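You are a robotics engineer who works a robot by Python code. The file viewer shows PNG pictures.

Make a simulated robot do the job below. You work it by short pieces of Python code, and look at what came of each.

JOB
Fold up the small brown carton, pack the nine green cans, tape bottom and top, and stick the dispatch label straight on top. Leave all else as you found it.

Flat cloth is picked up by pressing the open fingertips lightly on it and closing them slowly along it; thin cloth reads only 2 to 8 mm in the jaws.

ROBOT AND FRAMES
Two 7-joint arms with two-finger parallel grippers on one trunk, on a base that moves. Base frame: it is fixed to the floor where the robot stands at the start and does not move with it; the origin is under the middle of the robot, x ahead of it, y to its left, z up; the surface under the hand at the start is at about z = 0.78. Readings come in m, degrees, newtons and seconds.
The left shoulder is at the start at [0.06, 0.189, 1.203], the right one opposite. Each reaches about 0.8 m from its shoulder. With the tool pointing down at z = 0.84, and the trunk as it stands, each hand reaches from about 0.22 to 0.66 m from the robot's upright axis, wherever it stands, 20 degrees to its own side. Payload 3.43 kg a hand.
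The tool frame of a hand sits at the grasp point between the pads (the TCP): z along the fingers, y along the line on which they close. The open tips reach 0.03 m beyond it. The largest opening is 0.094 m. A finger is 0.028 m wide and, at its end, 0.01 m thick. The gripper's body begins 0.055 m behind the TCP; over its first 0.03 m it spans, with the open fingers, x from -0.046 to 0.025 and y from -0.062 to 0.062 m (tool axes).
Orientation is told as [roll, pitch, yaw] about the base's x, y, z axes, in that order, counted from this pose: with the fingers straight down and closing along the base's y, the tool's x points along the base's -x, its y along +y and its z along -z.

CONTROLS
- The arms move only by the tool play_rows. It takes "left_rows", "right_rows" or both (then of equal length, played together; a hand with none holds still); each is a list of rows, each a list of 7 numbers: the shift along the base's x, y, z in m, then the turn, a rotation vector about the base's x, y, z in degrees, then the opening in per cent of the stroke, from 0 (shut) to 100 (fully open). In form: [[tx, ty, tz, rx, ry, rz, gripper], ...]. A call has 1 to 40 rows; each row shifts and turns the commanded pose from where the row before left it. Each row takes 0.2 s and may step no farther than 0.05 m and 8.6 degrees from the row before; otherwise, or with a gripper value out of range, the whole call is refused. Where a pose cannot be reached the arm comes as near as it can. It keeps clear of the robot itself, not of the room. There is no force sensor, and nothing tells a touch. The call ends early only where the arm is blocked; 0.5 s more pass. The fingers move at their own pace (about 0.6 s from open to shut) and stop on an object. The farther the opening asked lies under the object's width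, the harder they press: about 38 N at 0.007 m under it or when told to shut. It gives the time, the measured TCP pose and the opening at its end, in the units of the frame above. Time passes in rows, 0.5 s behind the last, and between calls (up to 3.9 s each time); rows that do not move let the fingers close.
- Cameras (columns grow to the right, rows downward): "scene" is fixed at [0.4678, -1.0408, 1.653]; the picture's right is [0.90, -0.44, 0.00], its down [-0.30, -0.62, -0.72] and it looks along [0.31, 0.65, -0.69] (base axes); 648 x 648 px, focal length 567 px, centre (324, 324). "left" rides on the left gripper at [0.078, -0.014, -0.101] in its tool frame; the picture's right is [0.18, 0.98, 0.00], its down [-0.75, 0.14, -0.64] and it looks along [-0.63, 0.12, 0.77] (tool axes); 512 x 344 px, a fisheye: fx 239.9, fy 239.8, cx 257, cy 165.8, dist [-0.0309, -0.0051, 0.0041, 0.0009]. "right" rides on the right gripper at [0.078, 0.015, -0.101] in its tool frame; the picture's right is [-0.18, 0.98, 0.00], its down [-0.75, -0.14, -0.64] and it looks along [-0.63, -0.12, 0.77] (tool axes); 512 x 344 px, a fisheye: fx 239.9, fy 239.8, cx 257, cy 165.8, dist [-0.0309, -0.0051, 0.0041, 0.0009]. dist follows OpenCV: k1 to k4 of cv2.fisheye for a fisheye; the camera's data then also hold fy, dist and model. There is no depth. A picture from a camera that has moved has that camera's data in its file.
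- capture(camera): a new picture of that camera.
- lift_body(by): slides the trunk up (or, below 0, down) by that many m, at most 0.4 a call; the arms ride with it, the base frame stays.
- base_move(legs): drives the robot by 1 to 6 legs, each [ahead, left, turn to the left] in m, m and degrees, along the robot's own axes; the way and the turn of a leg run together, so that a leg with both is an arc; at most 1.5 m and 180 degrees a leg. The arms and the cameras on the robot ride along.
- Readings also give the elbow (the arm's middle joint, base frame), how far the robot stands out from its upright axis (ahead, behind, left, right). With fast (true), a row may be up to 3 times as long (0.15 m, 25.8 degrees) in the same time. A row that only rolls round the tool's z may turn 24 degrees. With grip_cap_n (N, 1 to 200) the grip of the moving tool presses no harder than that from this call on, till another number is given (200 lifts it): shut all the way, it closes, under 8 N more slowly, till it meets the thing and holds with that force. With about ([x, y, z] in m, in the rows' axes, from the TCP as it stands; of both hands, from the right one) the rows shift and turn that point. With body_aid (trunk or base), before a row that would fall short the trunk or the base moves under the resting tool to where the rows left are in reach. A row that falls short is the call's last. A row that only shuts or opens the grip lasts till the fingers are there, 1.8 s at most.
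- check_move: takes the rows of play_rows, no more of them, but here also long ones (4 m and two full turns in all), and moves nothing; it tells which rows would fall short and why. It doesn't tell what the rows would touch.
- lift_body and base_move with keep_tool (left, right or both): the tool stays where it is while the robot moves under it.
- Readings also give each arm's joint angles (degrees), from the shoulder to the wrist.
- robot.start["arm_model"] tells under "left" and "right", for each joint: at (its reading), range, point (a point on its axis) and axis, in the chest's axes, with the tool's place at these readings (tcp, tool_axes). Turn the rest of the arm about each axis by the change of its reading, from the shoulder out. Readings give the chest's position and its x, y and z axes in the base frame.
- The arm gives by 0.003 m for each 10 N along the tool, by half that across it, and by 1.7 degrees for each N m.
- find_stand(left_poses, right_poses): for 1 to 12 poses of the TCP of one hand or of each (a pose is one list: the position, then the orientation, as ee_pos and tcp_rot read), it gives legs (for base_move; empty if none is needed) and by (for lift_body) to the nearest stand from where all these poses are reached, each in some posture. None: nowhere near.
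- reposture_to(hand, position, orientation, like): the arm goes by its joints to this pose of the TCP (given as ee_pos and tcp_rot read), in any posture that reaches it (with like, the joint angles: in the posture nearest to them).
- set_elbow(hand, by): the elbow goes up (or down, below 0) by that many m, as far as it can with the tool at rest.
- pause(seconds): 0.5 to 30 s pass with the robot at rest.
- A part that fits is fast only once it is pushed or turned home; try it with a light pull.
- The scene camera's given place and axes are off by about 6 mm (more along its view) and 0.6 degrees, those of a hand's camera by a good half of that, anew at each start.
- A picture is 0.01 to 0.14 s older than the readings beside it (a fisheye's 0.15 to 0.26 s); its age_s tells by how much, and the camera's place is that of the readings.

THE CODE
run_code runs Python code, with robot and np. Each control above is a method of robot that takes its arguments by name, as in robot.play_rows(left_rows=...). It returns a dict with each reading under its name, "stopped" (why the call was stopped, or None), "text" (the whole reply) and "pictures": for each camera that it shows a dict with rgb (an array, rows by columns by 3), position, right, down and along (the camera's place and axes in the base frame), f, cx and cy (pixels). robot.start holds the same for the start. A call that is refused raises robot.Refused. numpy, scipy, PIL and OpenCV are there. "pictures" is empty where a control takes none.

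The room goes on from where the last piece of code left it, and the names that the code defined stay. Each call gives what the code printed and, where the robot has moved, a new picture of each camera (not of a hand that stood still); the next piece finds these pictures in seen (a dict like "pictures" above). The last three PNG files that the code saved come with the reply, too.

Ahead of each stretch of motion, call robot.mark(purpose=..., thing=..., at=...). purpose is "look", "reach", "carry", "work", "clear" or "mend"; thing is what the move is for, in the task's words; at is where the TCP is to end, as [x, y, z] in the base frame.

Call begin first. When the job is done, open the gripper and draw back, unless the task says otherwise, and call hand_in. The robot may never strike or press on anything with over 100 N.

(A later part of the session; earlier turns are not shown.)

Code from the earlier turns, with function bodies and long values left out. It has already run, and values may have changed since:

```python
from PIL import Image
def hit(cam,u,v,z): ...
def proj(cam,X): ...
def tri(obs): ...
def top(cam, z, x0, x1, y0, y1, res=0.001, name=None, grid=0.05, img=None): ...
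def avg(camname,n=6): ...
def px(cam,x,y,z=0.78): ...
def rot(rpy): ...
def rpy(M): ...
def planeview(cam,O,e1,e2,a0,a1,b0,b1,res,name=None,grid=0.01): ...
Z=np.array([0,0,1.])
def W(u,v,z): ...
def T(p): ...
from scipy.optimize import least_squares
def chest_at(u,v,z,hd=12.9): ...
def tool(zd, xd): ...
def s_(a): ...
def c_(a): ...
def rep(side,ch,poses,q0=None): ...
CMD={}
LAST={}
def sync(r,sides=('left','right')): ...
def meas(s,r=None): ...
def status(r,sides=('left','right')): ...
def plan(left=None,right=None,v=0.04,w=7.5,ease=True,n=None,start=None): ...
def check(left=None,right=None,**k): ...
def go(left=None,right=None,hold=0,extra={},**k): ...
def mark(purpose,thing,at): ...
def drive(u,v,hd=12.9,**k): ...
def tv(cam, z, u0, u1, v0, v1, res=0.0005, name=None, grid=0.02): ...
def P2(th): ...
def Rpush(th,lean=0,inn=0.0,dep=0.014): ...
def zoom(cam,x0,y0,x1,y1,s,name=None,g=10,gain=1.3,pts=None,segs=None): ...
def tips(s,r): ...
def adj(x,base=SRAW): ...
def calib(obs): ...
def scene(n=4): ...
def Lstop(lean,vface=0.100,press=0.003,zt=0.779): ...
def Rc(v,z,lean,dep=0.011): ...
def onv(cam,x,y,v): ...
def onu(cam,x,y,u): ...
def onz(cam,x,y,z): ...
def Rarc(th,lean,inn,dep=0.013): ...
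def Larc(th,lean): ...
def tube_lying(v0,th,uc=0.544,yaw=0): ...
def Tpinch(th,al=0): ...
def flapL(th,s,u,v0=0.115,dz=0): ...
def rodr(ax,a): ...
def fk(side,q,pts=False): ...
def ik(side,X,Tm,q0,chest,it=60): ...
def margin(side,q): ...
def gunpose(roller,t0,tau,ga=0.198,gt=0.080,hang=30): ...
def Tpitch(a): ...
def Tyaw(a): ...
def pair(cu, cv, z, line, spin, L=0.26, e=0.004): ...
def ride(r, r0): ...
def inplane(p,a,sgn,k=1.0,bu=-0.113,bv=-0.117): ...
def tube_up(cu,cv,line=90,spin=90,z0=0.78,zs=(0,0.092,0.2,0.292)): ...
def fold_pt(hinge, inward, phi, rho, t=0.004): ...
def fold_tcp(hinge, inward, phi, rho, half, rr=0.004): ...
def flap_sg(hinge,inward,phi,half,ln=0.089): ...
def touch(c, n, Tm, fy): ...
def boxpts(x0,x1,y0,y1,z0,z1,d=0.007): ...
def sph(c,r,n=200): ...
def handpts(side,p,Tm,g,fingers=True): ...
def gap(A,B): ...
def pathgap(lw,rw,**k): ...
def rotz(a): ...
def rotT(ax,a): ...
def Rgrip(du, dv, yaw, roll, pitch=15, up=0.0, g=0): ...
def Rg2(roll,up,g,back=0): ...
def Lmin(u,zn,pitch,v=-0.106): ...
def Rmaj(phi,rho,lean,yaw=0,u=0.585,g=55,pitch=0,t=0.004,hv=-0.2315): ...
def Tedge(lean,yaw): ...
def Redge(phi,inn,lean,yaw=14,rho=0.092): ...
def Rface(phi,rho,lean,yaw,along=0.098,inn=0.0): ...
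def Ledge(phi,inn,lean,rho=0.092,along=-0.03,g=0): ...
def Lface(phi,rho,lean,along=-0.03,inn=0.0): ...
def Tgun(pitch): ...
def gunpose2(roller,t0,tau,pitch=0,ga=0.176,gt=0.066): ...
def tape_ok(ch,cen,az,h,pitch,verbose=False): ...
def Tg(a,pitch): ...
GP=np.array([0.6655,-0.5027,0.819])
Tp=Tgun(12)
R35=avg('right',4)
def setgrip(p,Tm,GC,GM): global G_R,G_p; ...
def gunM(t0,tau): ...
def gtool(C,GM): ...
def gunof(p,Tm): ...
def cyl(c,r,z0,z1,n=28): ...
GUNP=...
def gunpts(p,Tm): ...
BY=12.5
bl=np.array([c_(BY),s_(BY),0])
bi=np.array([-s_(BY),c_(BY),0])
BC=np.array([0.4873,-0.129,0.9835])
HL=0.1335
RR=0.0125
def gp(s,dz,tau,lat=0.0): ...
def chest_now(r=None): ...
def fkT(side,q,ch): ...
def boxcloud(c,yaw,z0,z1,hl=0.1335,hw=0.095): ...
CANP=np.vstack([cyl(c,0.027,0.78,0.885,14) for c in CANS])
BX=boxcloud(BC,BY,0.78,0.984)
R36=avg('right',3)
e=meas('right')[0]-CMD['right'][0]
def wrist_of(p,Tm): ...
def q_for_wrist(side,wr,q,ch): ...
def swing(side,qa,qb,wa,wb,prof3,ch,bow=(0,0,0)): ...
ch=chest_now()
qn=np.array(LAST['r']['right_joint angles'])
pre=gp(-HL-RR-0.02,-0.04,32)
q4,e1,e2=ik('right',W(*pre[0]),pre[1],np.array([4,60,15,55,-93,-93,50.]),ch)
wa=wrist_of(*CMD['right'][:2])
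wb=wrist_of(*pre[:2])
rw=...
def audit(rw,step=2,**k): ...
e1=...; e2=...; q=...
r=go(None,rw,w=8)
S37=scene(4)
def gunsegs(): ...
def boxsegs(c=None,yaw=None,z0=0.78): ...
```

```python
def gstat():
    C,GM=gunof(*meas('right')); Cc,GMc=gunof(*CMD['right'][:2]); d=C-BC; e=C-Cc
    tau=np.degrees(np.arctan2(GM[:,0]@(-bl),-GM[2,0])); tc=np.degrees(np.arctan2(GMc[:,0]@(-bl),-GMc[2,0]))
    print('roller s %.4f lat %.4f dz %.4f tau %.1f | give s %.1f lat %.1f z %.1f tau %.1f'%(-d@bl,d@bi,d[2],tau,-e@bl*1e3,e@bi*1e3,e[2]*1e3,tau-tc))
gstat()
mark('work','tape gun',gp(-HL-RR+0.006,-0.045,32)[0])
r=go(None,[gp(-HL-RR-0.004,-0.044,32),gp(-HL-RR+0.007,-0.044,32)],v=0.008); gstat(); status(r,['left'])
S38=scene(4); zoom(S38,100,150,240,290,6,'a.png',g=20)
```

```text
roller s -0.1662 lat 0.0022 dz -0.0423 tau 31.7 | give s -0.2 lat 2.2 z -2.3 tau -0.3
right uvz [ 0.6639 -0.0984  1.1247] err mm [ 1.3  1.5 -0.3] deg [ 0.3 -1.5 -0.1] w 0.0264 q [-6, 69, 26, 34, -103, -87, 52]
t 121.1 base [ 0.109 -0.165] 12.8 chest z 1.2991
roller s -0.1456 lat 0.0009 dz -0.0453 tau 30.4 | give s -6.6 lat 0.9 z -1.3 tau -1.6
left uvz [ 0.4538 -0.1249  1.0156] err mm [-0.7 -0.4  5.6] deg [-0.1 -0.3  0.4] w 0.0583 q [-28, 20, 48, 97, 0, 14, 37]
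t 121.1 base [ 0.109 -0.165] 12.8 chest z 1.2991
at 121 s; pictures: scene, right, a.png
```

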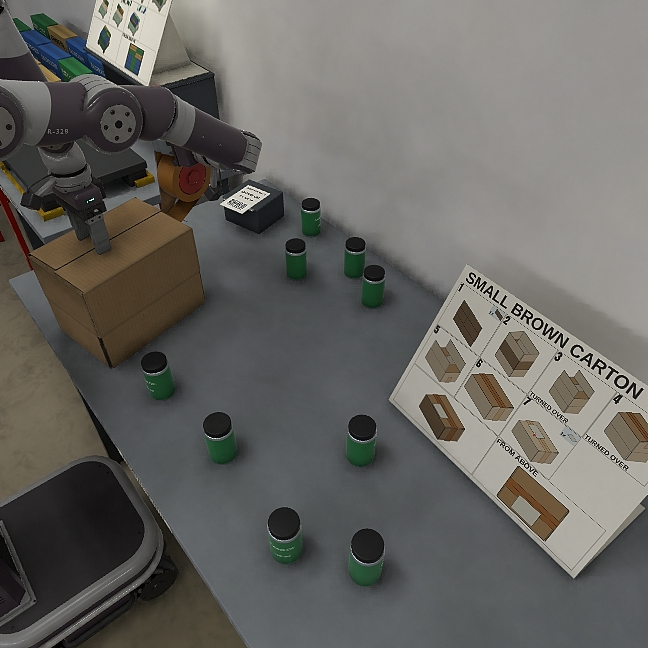

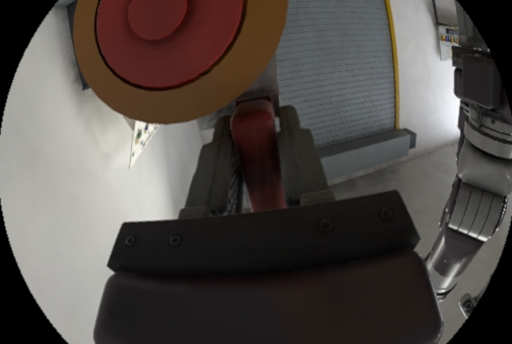

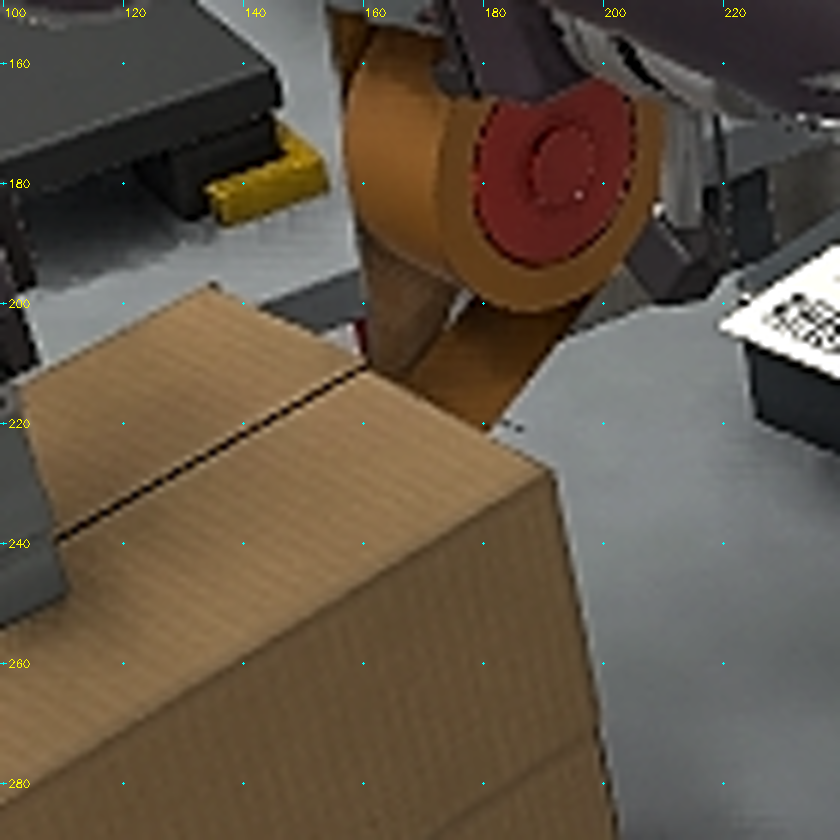

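```python
S0_=-HL-RR
rw=[gp(S0_+0.007,-0.03,31.5,-0.001),gp(S0_+0.007,-0.012,30,-0.001),gp(S0_+0.008,-0.001,28,-0.001),gp(S0_+0.013,0.007,25,-0.001),gp(S0_+0.023,0.0115,21,-0.001),gp(-0.098,0.0115,16,-0.001)]
pl=CMD['left'][0]-[0,0,0.002]
lw=[(pl,)]*len(rw)
audit(rw,1,v=0.012,w=4); rr=check(lw,rw,v=0.012,w=4)
mark('work','tape',rw[-1][0])
r=go(lw,rw,v=0.012,w=4); gstat()
S39=scene(4); zoom(S39,20,150,240,370,4.5,'a.png',g=20)
```

```text
[ 0.66 -0.1   1.13] roller [ 0.623 -0.099  0.945] box 1 cans 207 left 119 umax 0.76
[ 0.66 -0.1   1.14] roller [ 0.624 -0.1    0.957] box 1 cans 217 left 116 umax 0.76
[ 0.66 -0.1   1.15] roller [ 0.624 -0.1    0.968] box 2 cans 226 left 111 umax 0.76
[ 0.65 -0.1   1.17] roller [ 0.623 -0.1    0.978] box 1 cans 234 left 104 umax 0.75
[ 0.65 -0.1   1.17] roller [ 0.621 -0.1    0.985] box 1 cans 242 left 95 umax 0.74
[ 0.63 -0.11  1.18] roller [ 0.617 -0.101  0.99 ] box 2 cans 247 left 85 umax 0.73
[ 0.62 -0.11  1.18] roller [ 0.613 -0.102  0.994] box 2 cans 251 left 74 umax 0.72
[ 0.61 -0.11  1.18] roller [ 0.608 -0.103  0.995] box 1 cans 255 left 64 umax 0.71
[ 0.6  -0.11  1.18] roller [ 0.601 -0.105  0.995] box 1 cans 259 left 54 umax 0.70
[ 0.59 -0.12  1.18] roller [ 0.594 -0.106  0.995] box 1 cans 264 left 45 umax 0.69
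[ 0.58 -0.12  1.18] roller [ 0.587 -0.108  0.995] box 2 cans 269 left 37 umax 0.68
[ 0.57 -0.12  1.18] roller [ 0.583 -0.109  0.995] box 1 cans 271 left 33 umax 0.67
[ 0.57 -0.12  1.18] roller [ 0.583 -0.109  0.995] box 1 cans 271 left 33 umax 0.67
12 rows: every row is in reach
left uvz [ 0.4547 -0.1238  1.0133] err mm [0.2 0.7 5.3] deg [ 0.  -0.3  0.4] w 0.0583 q [-28, 21, 48, 97, -1, 14, 37]
right uvz [ 0.571  -0.12    1.1871] err mm [-0.4  1.1  3.1] deg [ 0.3 -0.4  0.2] w 0.0261 q [-5, 32, 50, 62, -101, -84, 22]
t 123.9 base [ 0.109 -0.165] 12.8 chest z 1.2984
roller s -0.0992 lat 0.0010 dz 0.0148 tau 15.6 | give s -1.2 lat 2.0 z 3.3 tau -0.4
at 124 s; pictures: scene, right, a.png
```

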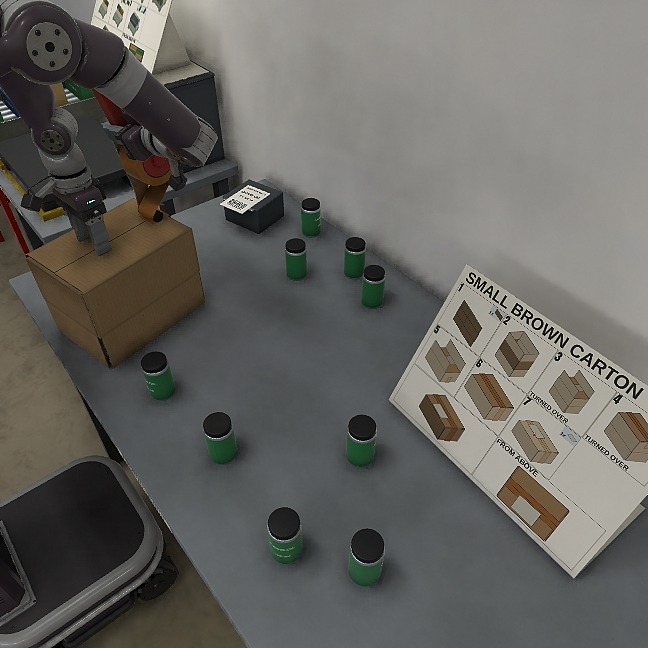

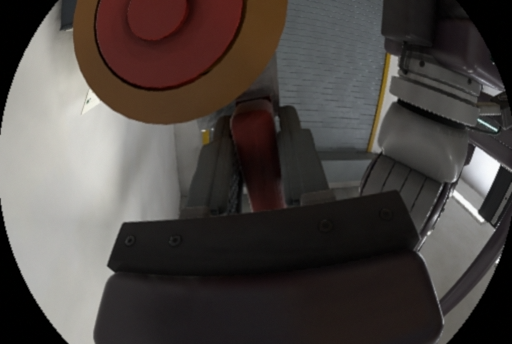

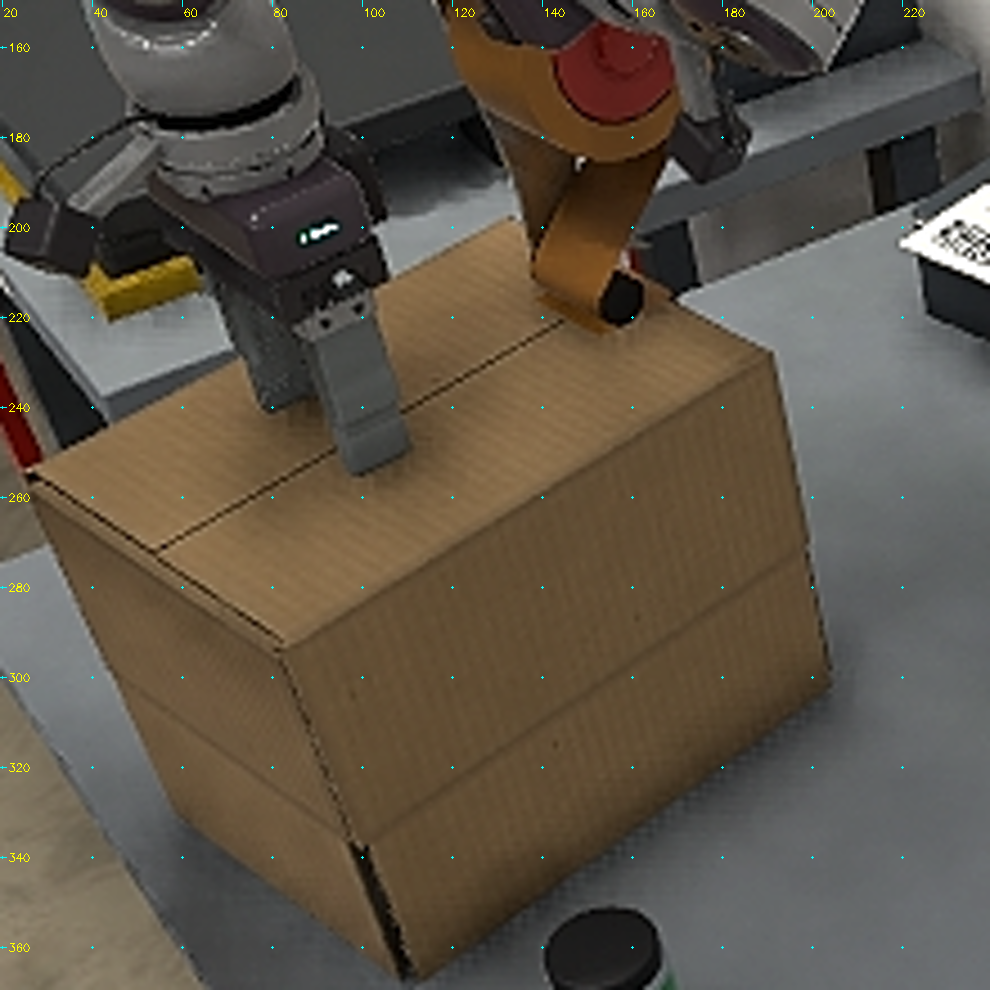

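```python
def Lhold(s,lat,dz,lean=25,g=90,top=None):
    Tm=rotz(BY)@rotT((1,0,0),-lean)@Tyaw(-90); c=BC-bl*s+bi*lat+Z*dz
    return (touch(c,Z,Tm,0),Tm,g)
p0=CMD['left'][0]
lw=[(p0+[0,0.003,0.02],None,62),(p0+[0.0,0.035,0.028],rotz(BY)@rotT((1,0,0),-10)@Tyaw(-35),70),Lhold(0.005,0.064,0.014,22),Lhold(0.0,0.064,-0.004)]
rw=[gp(-0.098,0.0135,16,-0.001)]*4
def pathgap2(lw,rw,**k):
    rows,po=plan(lw,rw,**k); n=len(next(iter(po.values()))); out=[]
    for i in range(n):
        a=po['left'][i] if 'left' in po else CMD['left']; b=po['right'][i] if 'right' in po else CMD['right']
        out.append(int(1000*gap(handpts('left',*a),np.vstack([gunpts(*b[:2]),handpts('right',b[0],b[1],28)]))))
    return out
print(pathgap2(lw,rw)); rr=check(lw,rw)
```

```text
[32, 33, 35, 39, 46, 53, 57, 59, 60, 60, 55, 49, 45, 42]
14 rows: every row is in reach
at 124 s; pictures: scene
```

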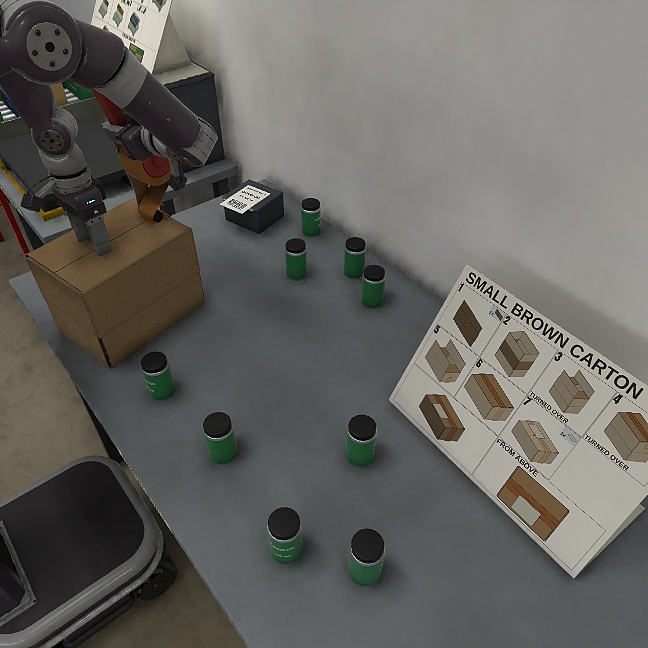

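```python
mark('reach','small brown carton',lw[-1][0])
r=go(lw,rw); gstat()
S40=scene(4); L40=avg('left',4)
Image.fromarray(np.hstack([tv(L40,0.985,0.33,0.67,-0.26,0.02,0.0005),zoom(S40,0,150,240,377,3,g=20,segs=boxsegs())[:680]])).save('a.png')
```

```text
left uvz [ 0.4704 -0.0534  1.0166] err mm [-0.6  2.   5. ] deg [-0.4  0.1  0. ] w 0.0839 q [2, -10, 96, 69, 54, 32, -128]
right uvz [ 0.5701 -0.1189  1.1887] err mm [-1.3  2.2  2.7] deg [ 0.2 -0.2  0.3] w 0.0261 q [-5, 31, 52, 60, -101, -84, 23]
t 127.4 base [ 0.109 -0.165] 12.8 chest z 1.3013
roller s -0.0979 lat 0.0021 dz 0.0163 tau 15.8 | give s 0.1 lat 3.1 z 2.8 tau -0.2
at 127 s; pictures: scene, left, a.png
```

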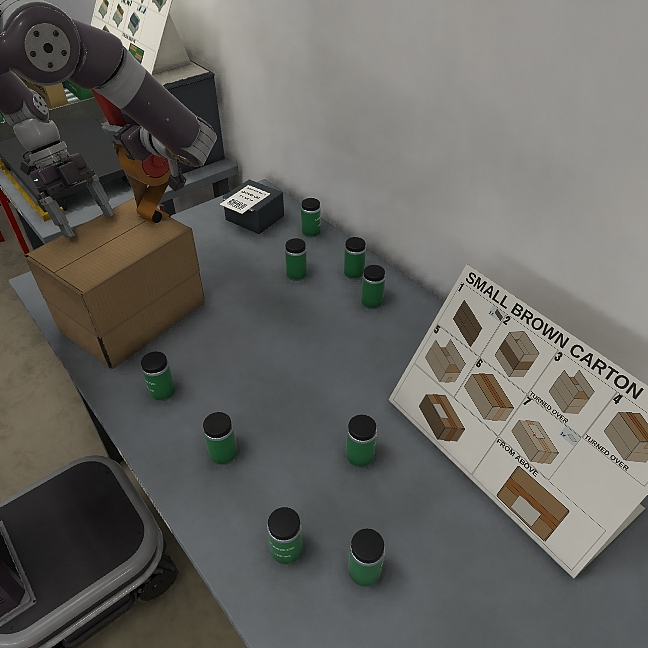

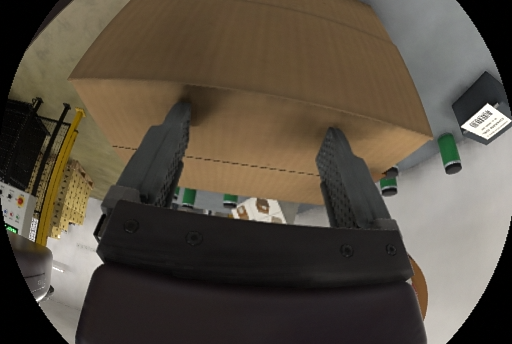

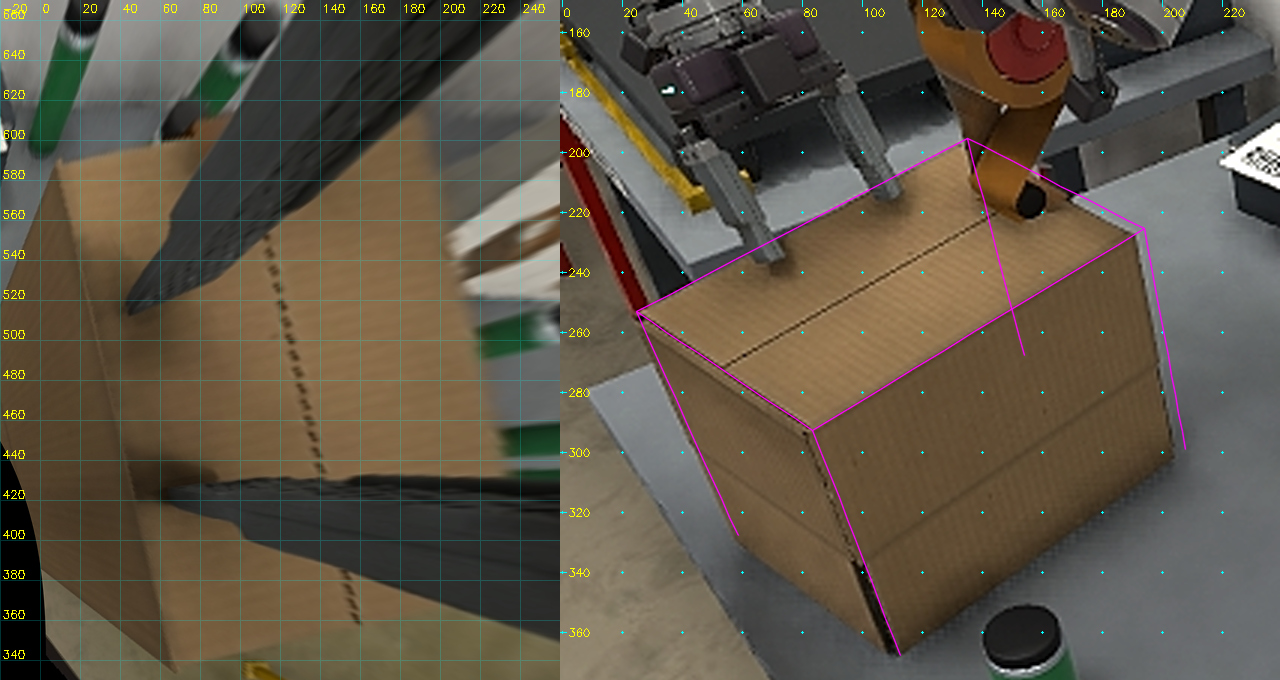

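```python
BY=13.2; bl=np.array([c_(BY),s_(BY),0]); bi=np.array([-s_(BY),c_(BY),0]); BC=np.array([0.4815,-0.1296,0.9835]); BX=boxcloud(BC,BY,0.78,0.984)
gstat(); S1_=HL+RR; la=-0.002
rw=[gp(-0.09,0.0115,13,la),gp(-0.03,0.0105,2,la),gp(0.04,0.010,-7,la),gp(0.105,0.0095,-13,la),gp(S1_-0.021,0.009,-16,la),gp(S1_-0.0105,0.004,-19,la),gp(S1_-0.0055,-0.005,-21,la),gp(S1_-0.0045,-0.025,-24,la),gp(S1_-0.0045,-0.05,-25,la)]
print(pathgap2(None,rw,v=0.018,w=4)); rr=check(None,rw,v=0.018,w=4)
rows,po=plan(None,rw,v=0.018,w=4); print([int(1e3*gap(CANP,handpts('right',p[0],p[1],28))) for p in po['right'][-6:]],[int(1e3*gap(BX,handpts('right',p[0],p[1],28))) for p in po['right'][-6:]])
```

```text
roller s -0.1037 lat 0.0001 dz 0.0163 tau 15.8 | give s 0.0 lat 3.1 z 2.8 tau -0.2
[37, 29, 24, 23, 23, 24, 25, 29, 33, 31, 25, 23, 25, 26, 28, 36, 47, 59, 70, 79, 86, 89, 92, 98, 97]
25 rows: right hand would fall short: row 16, 17, 18, 19, 20, 21, 22, 23, 24, 25 (row 16: the arm would meet the robot's body; short by 0.016 m and 1.0 degrees; the last pose is in reach with the trunk moved by 0.05 m; with body_aid the robot looks for a place from which the rows are in reach)
[200, 195, 185, 174, 161, 155] [108, 108, 104, 97, 89, 85]
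at 127 s; pictures: scene
```

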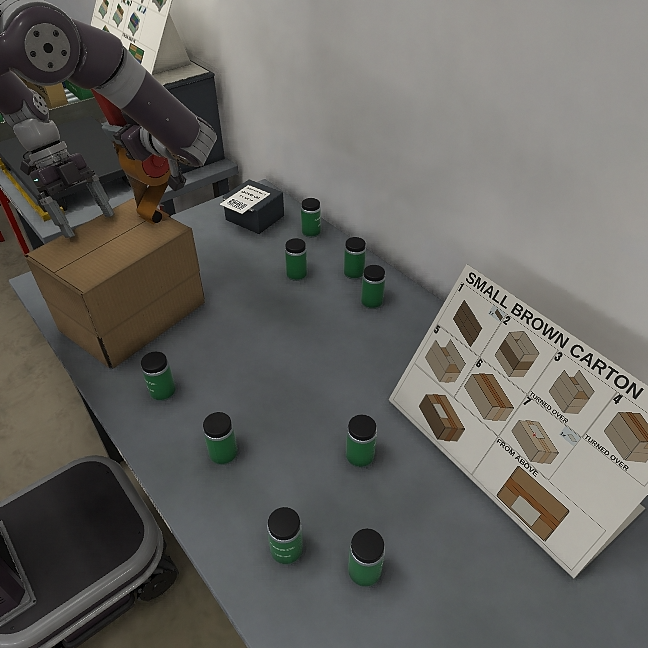

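```python
mark('work','tape',gp(-0.02,0.0105,1,la)[0])
r=go(None,[gp(-0.09,0.0115,13,la),gp(-0.02,0.0105,1,la)],v=0.018,w=4); gstat(); status(r,['left'])
b4={s:meas(s) for s in CMD}
r=drive(-0.07,-0.165,keep_tool='both'); print(r['stopped']); status(r); gstat()
S41=scene(4); L41=avg('left',3)
Image.fromarray(np.hstack([tv(L41,0.985,0.33,0.67,-0.26,0.02,0.0005),zoom(S41,0,150,240,377,3,g=20,segs=boxsegs())[:680]])).save('a.png')
```

```text
right uvz [ 0.4408 -0.1491  1.1752] err mm [-1.8  1.4  2.4] deg [ 0.5 -1.5  0.2] w 0.0261 q [-1, 6, 71, 85, -99, -82, -13]
t 129.7 base [ 0.109 -0.165] 12.7 chest z 1.3012
roller s -0.0234 lat 0.0004 dz 0.0147 tau -0.6 | give s -3.4 lat 2.4 z 4.2 tau -1.6
left uvz [ 0.4702 -0.0532  1.0166] err mm [-0.8  2.2  5. ] deg [-0.4 -0.1 -0.1] w 0.0840 q [2, -10, 96, 69, 54, 31, -128]
t 129.7 base [ 0.109 -0.165] 12.7 chest z 1.3012
None
left uvz [ 0.4732 -0.0529  1.0174] err mm [2.3 2.5 5.8] deg [-0.4  0.   0.3] w 0.0840 q [1, 36, 62, 39, 37, 44, -105]
right uvz [ 0.4464 -0.1477  1.1766] err mm [3.7 2.8 3.8] deg [ 0.5 -0.6  0.6] w 0.0261 q [0, 42, 46, 50, -102, -88, 12]
t 133.6 base [-0.064 -0.161] 13.0 chest z 1.3002
roller s -0.0264 lat 0.0017 dz 0.0151 tau 0.3 | give s -6.4 lat 3.7 z 4.6 tau -0.7
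at 134 s; pictures: scene, right, left, a.png
```

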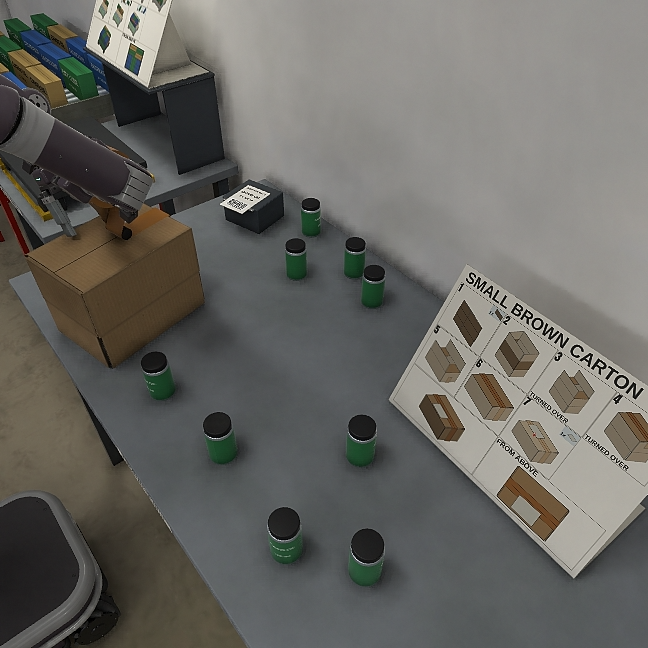

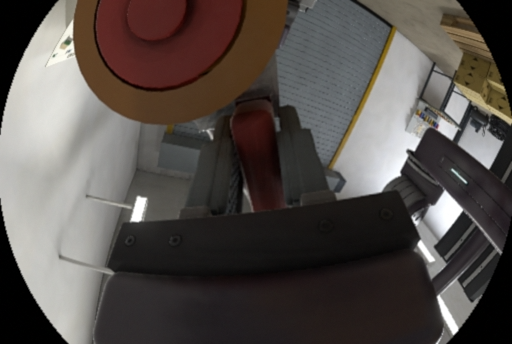

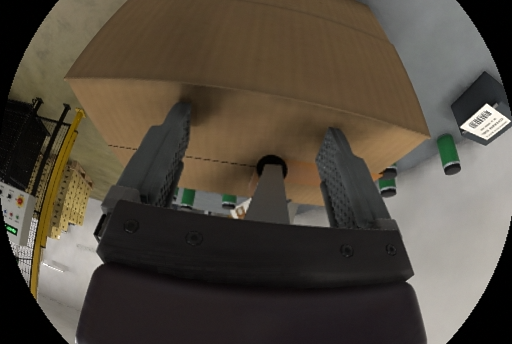

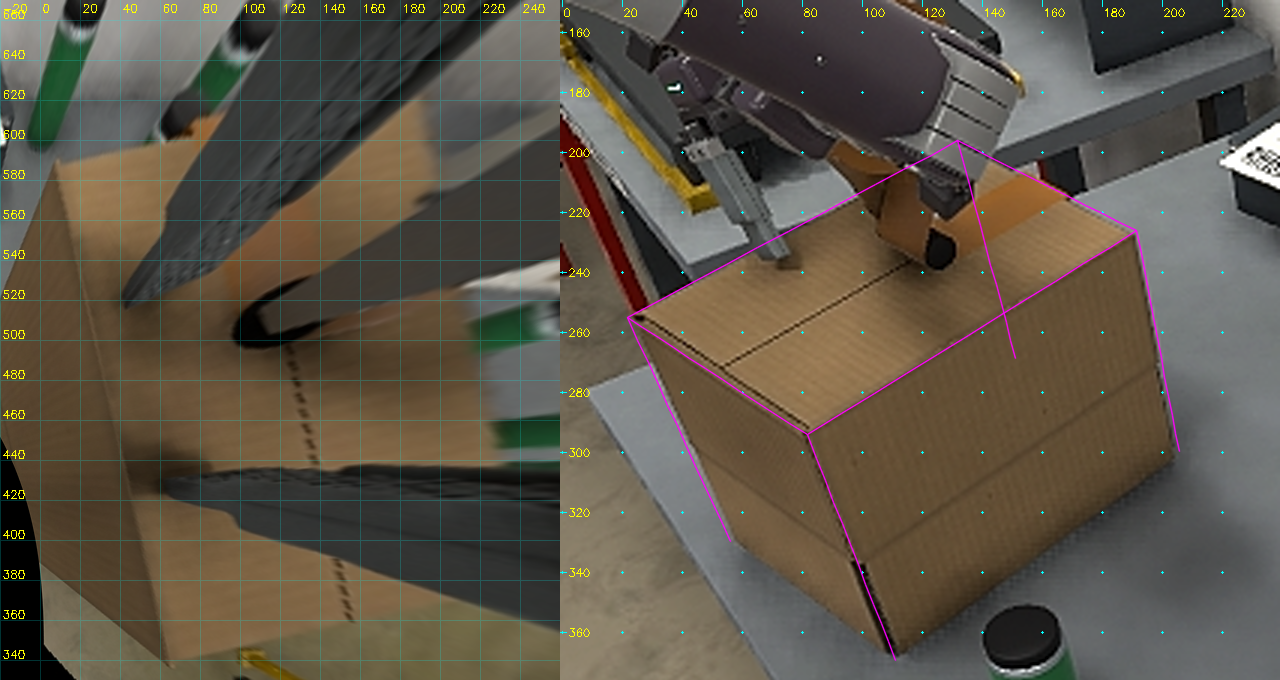

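```python
S=scene(4); Rr_=avg('right',3); Ll_=avg('left',3)
zoom(S,60,150,420,480,3,'s.png',g=20,gain=1.2,segs=boxsegs())
Image.fromarray(np.vstack([Rr_['rgb'],Ll_['rgb']])).resize((1024,1376),Image.BICUBIC).save('h.png')
gstat()
la=-0.002; S1_=HL+RR
rw=[gp(0.04,0.010,-7,la),gp(0.105,0.0095,-13,la),gp(S1_-0.021,0.009,-16,la),gp(S1_-0.0105,0.004,-19,la),gp(S1_-0.0055,-0.005,-21,la),gp(S1_-0.0045,-0.025,-24,la),gp(S1_-0.0045,-0.05,-25,la)]
check(right=rw,v=0.018,w=4); print(pathgap2(None,rw,v=0.018,w=4))
print(robot.start.get('text','')[:1500] if isinstance(robot.start,dict) else '')
```

```text
roller s -0.0264 lat 0.0017 dz 0.0151 tau 0.3 | give s -6.4 lat 3.7 z 4.6 tau -0.7
18 rows: every row is in reach
[33, 33, 27, 23, 24, 25, 26, 30, 39, 50, 61, 72, 80, 86, 90, 93, 98, 97]
time: 0.0
left_ee_pos: [0.4663, 0.3288, 1.0724]
left_tcp_rot: [-0.1, 0.0, -0.1]
left_gripper_width: 0.0939
left_joint angles: [19.1, 32.4, 5.5, 96.4, 0.0, 45.7, -19.1]
left_elbow: [0.2592, 0.2579, 1.4411]
right_ee_pos: [0.3371, -0.0931, 1.0296]
right_tcp_rot: [0.0, 0.0, 0.0]
right_gripper_width: 0.0939
right_joint angles: [-18.9, 11.1, 23.6, 121.3, 0.0, 24.0, 18.9]
right_elbow: [0.2018, -0.1407, 1.4691]
trunk travel left (down, up): [-0.775, 0.215]
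robot x, y, heading: [-0.0021, -0.0036, -0.1]
stands out: [0.517, 0.23, 0.391, 0.271]
chest position: [0.0015, 0.0006, 1.2021]
chest axes: [[1.0, 0.0, -0.0015], [0.0, 1.0, -0.0007], [0.0015, 0.0007, 1.0]]
at 134 s; pictures: scene, s.png, h.png
```

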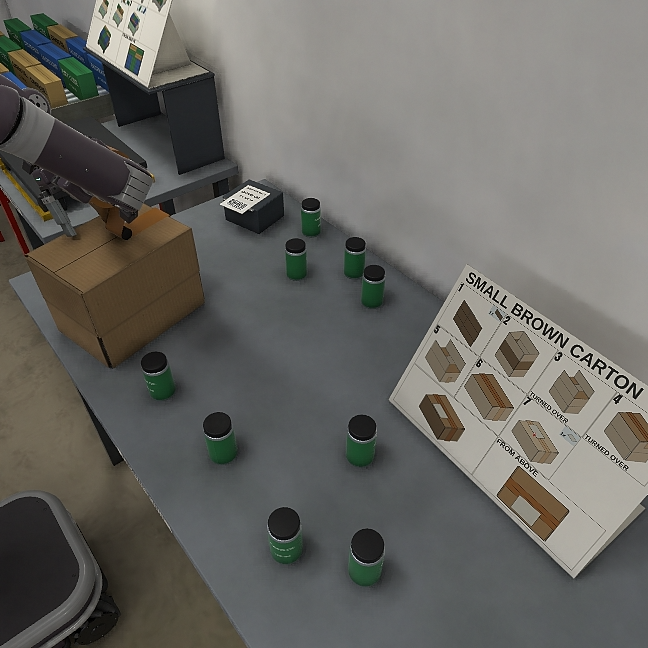

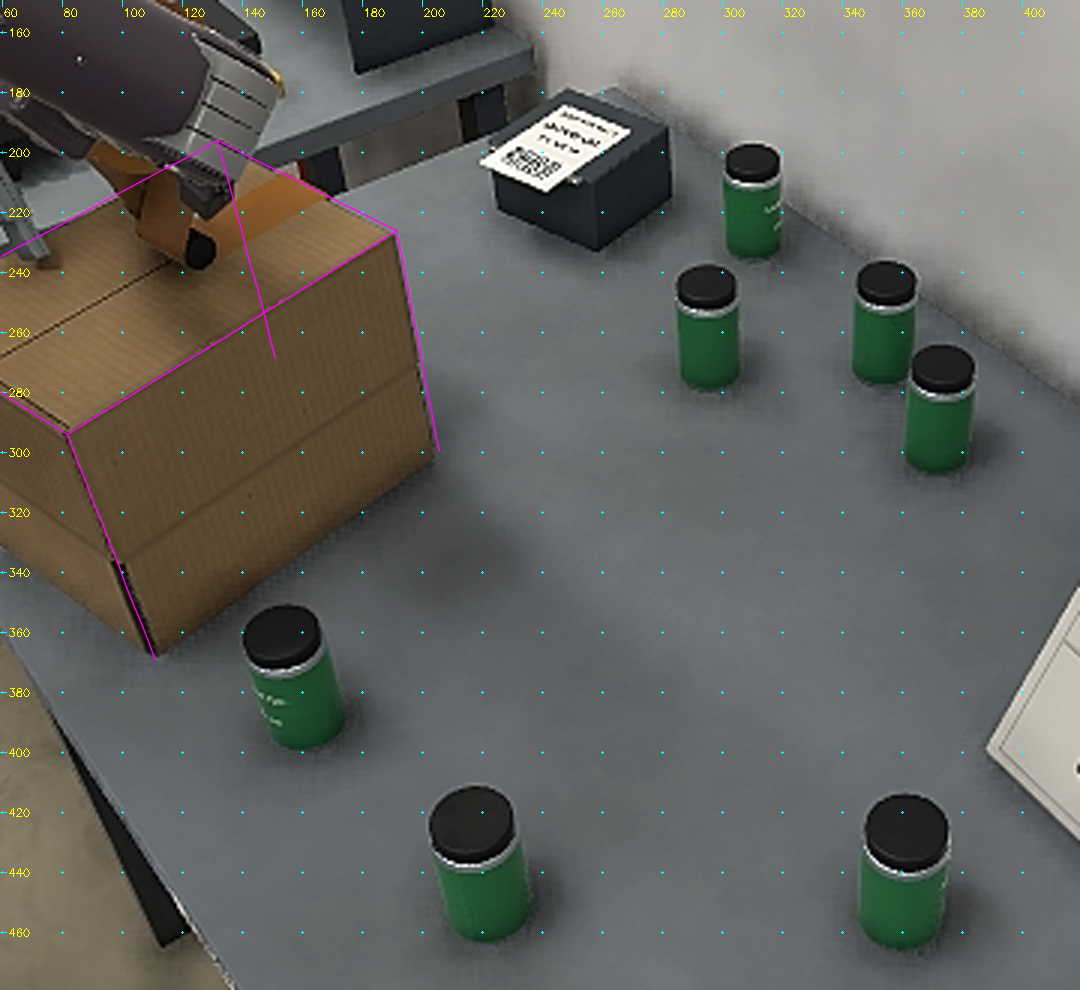

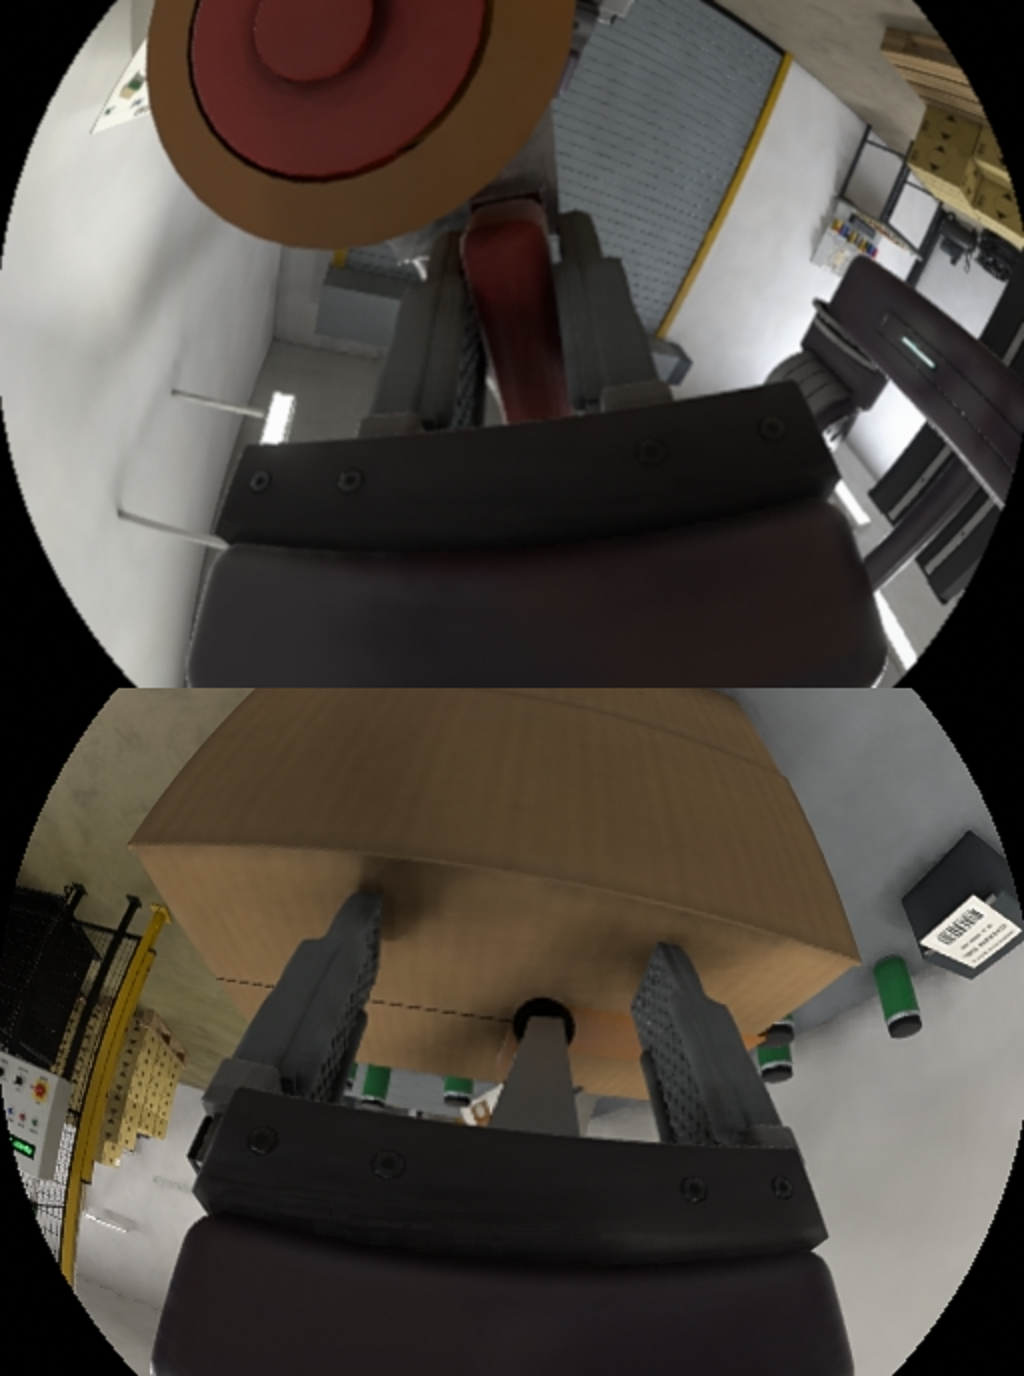

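```python
CMD['right'][0]=CMD['right'][0]+np.array([0.003,0.001,0.001])
CMD['left'][0]=CMD['left'][0]+np.array([0.002,0.001,0.001])
mark('work','tape along the bottom seam',rw[-1][0])
r=go(right=rw,v=0.018,w=4); gstat()
S=scene(4); Ll_=avg('left',3); Rr_=avg('right',3)
zoom(S,0,150,260,400,4,'s.png',g=20,gain=1.3,segs=boxsegs()+gunsegs())
Image.fromarray(np.vstack([Rr_['rgb'],Ll_['rgb']])).resize((1024,1376),Image.BICUBIC).save('h.png')
```

```text
right uvz [ 0.215  -0.2016  1.0737] err mm [-0.2  2.3  6.9] deg [ 1.6 -4.4  1.1] w 0.0343 q [13, 25, 83, 73, -107, -84, -61]
t 137.6 base [-0.064 -0.162] 13.0 chest z 1.3025
roller s 0.1311 lat 0.0043 dz -0.0316 tau -29.6 | give s -10.4 lat 6.3 z 18.4 tau -4.6
at 138 s; pictures: scene, right, s.png, h.png
```

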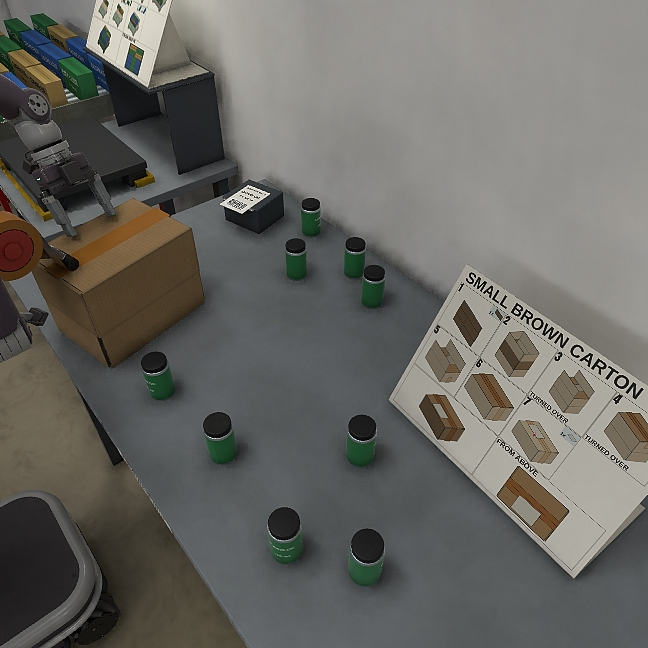

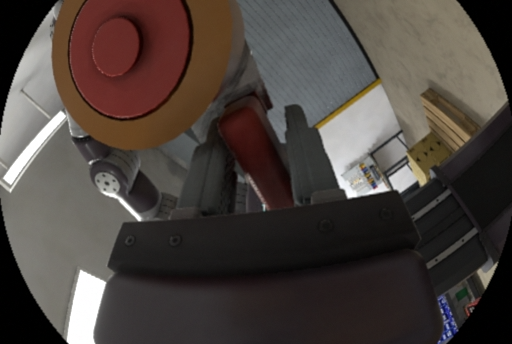

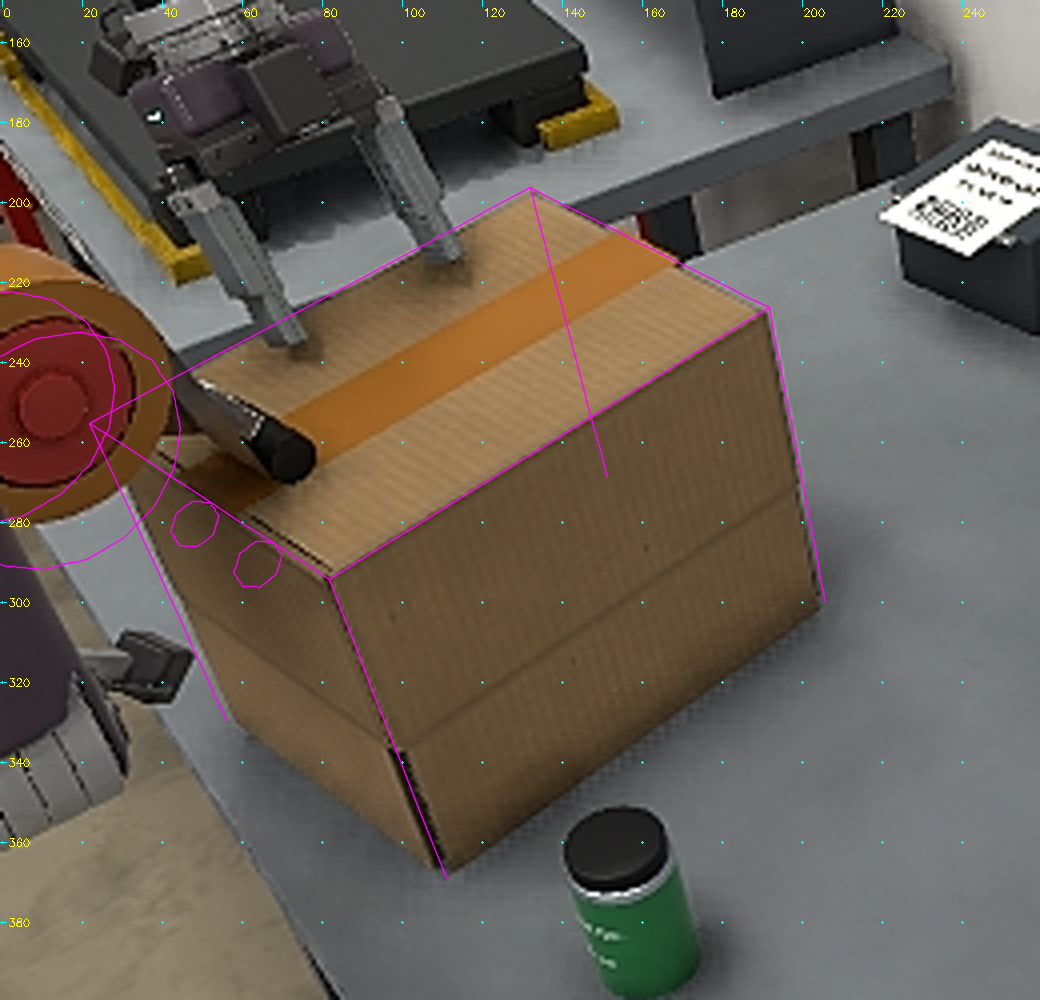

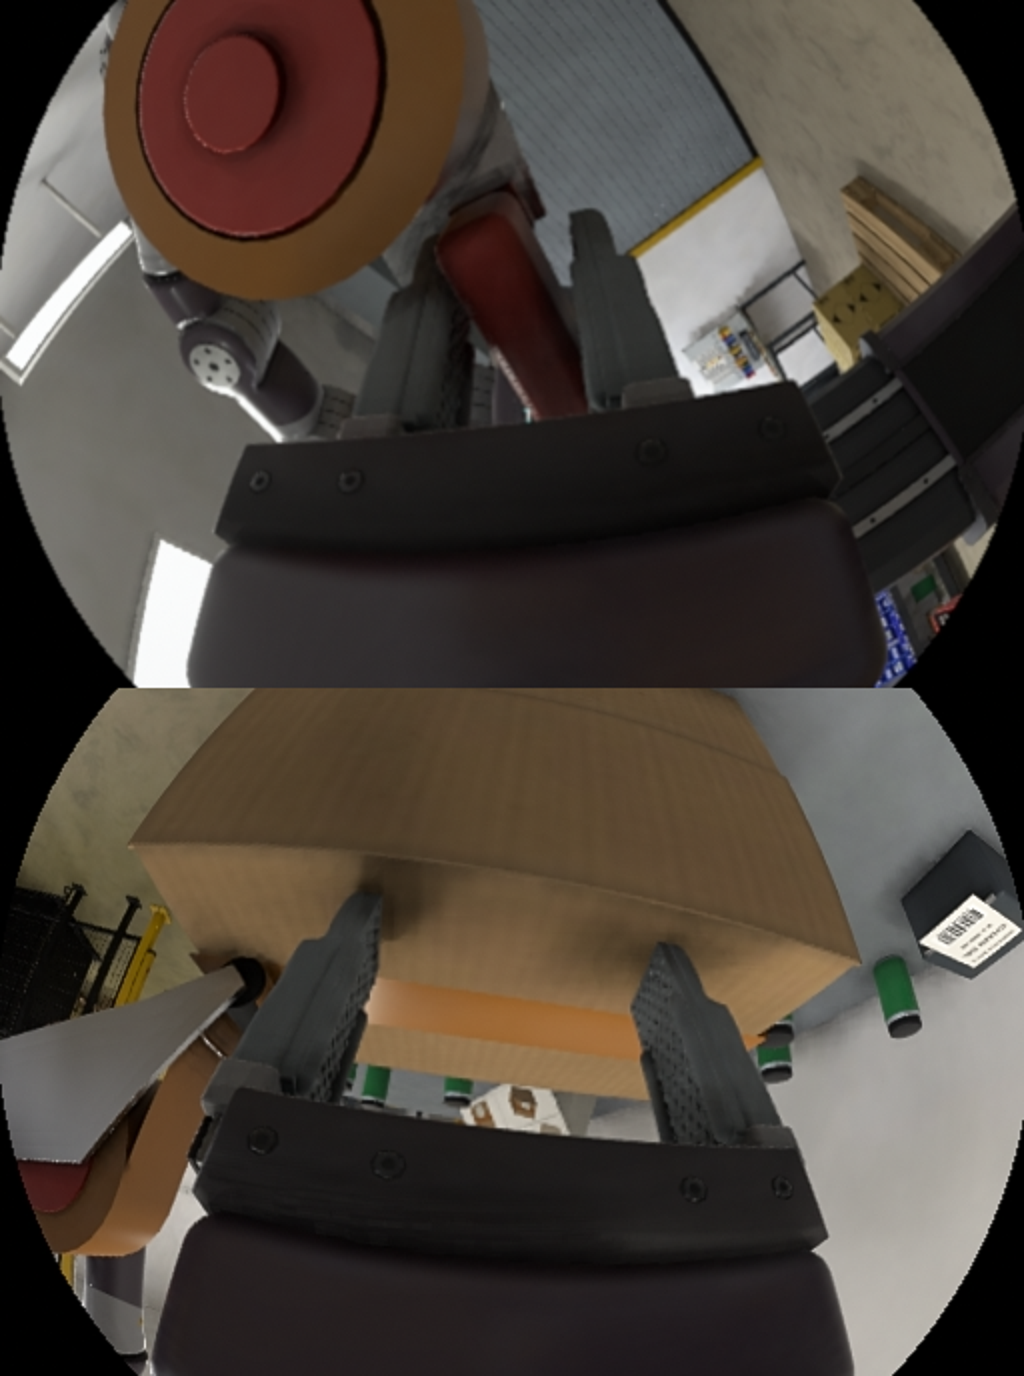

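```python
p=onz(S,72.5,263,0.9975) if onz.__code__.co_argcount==4 else None
print(p)
zoom(S,0,210,120,330,8,'s.png',g=10,gain=1.6)
zoom(Ll_,40,90,200,260,6,'h.png',g=10,gain=1.5)
print(G_p,G_R.round(3)); print(GUNP.shape)
```

```text
[ 0.3921 -0.1739  0.9975]
[-0.17772445  0.06570598 -0.0095    ] [[ 0.85   0.497  0.176]
 [-0.486  0.868 -0.105]
 [-0.204  0.003  0.979]]
(998, 3)
at 138 s; pictures: s.png, h.png
```

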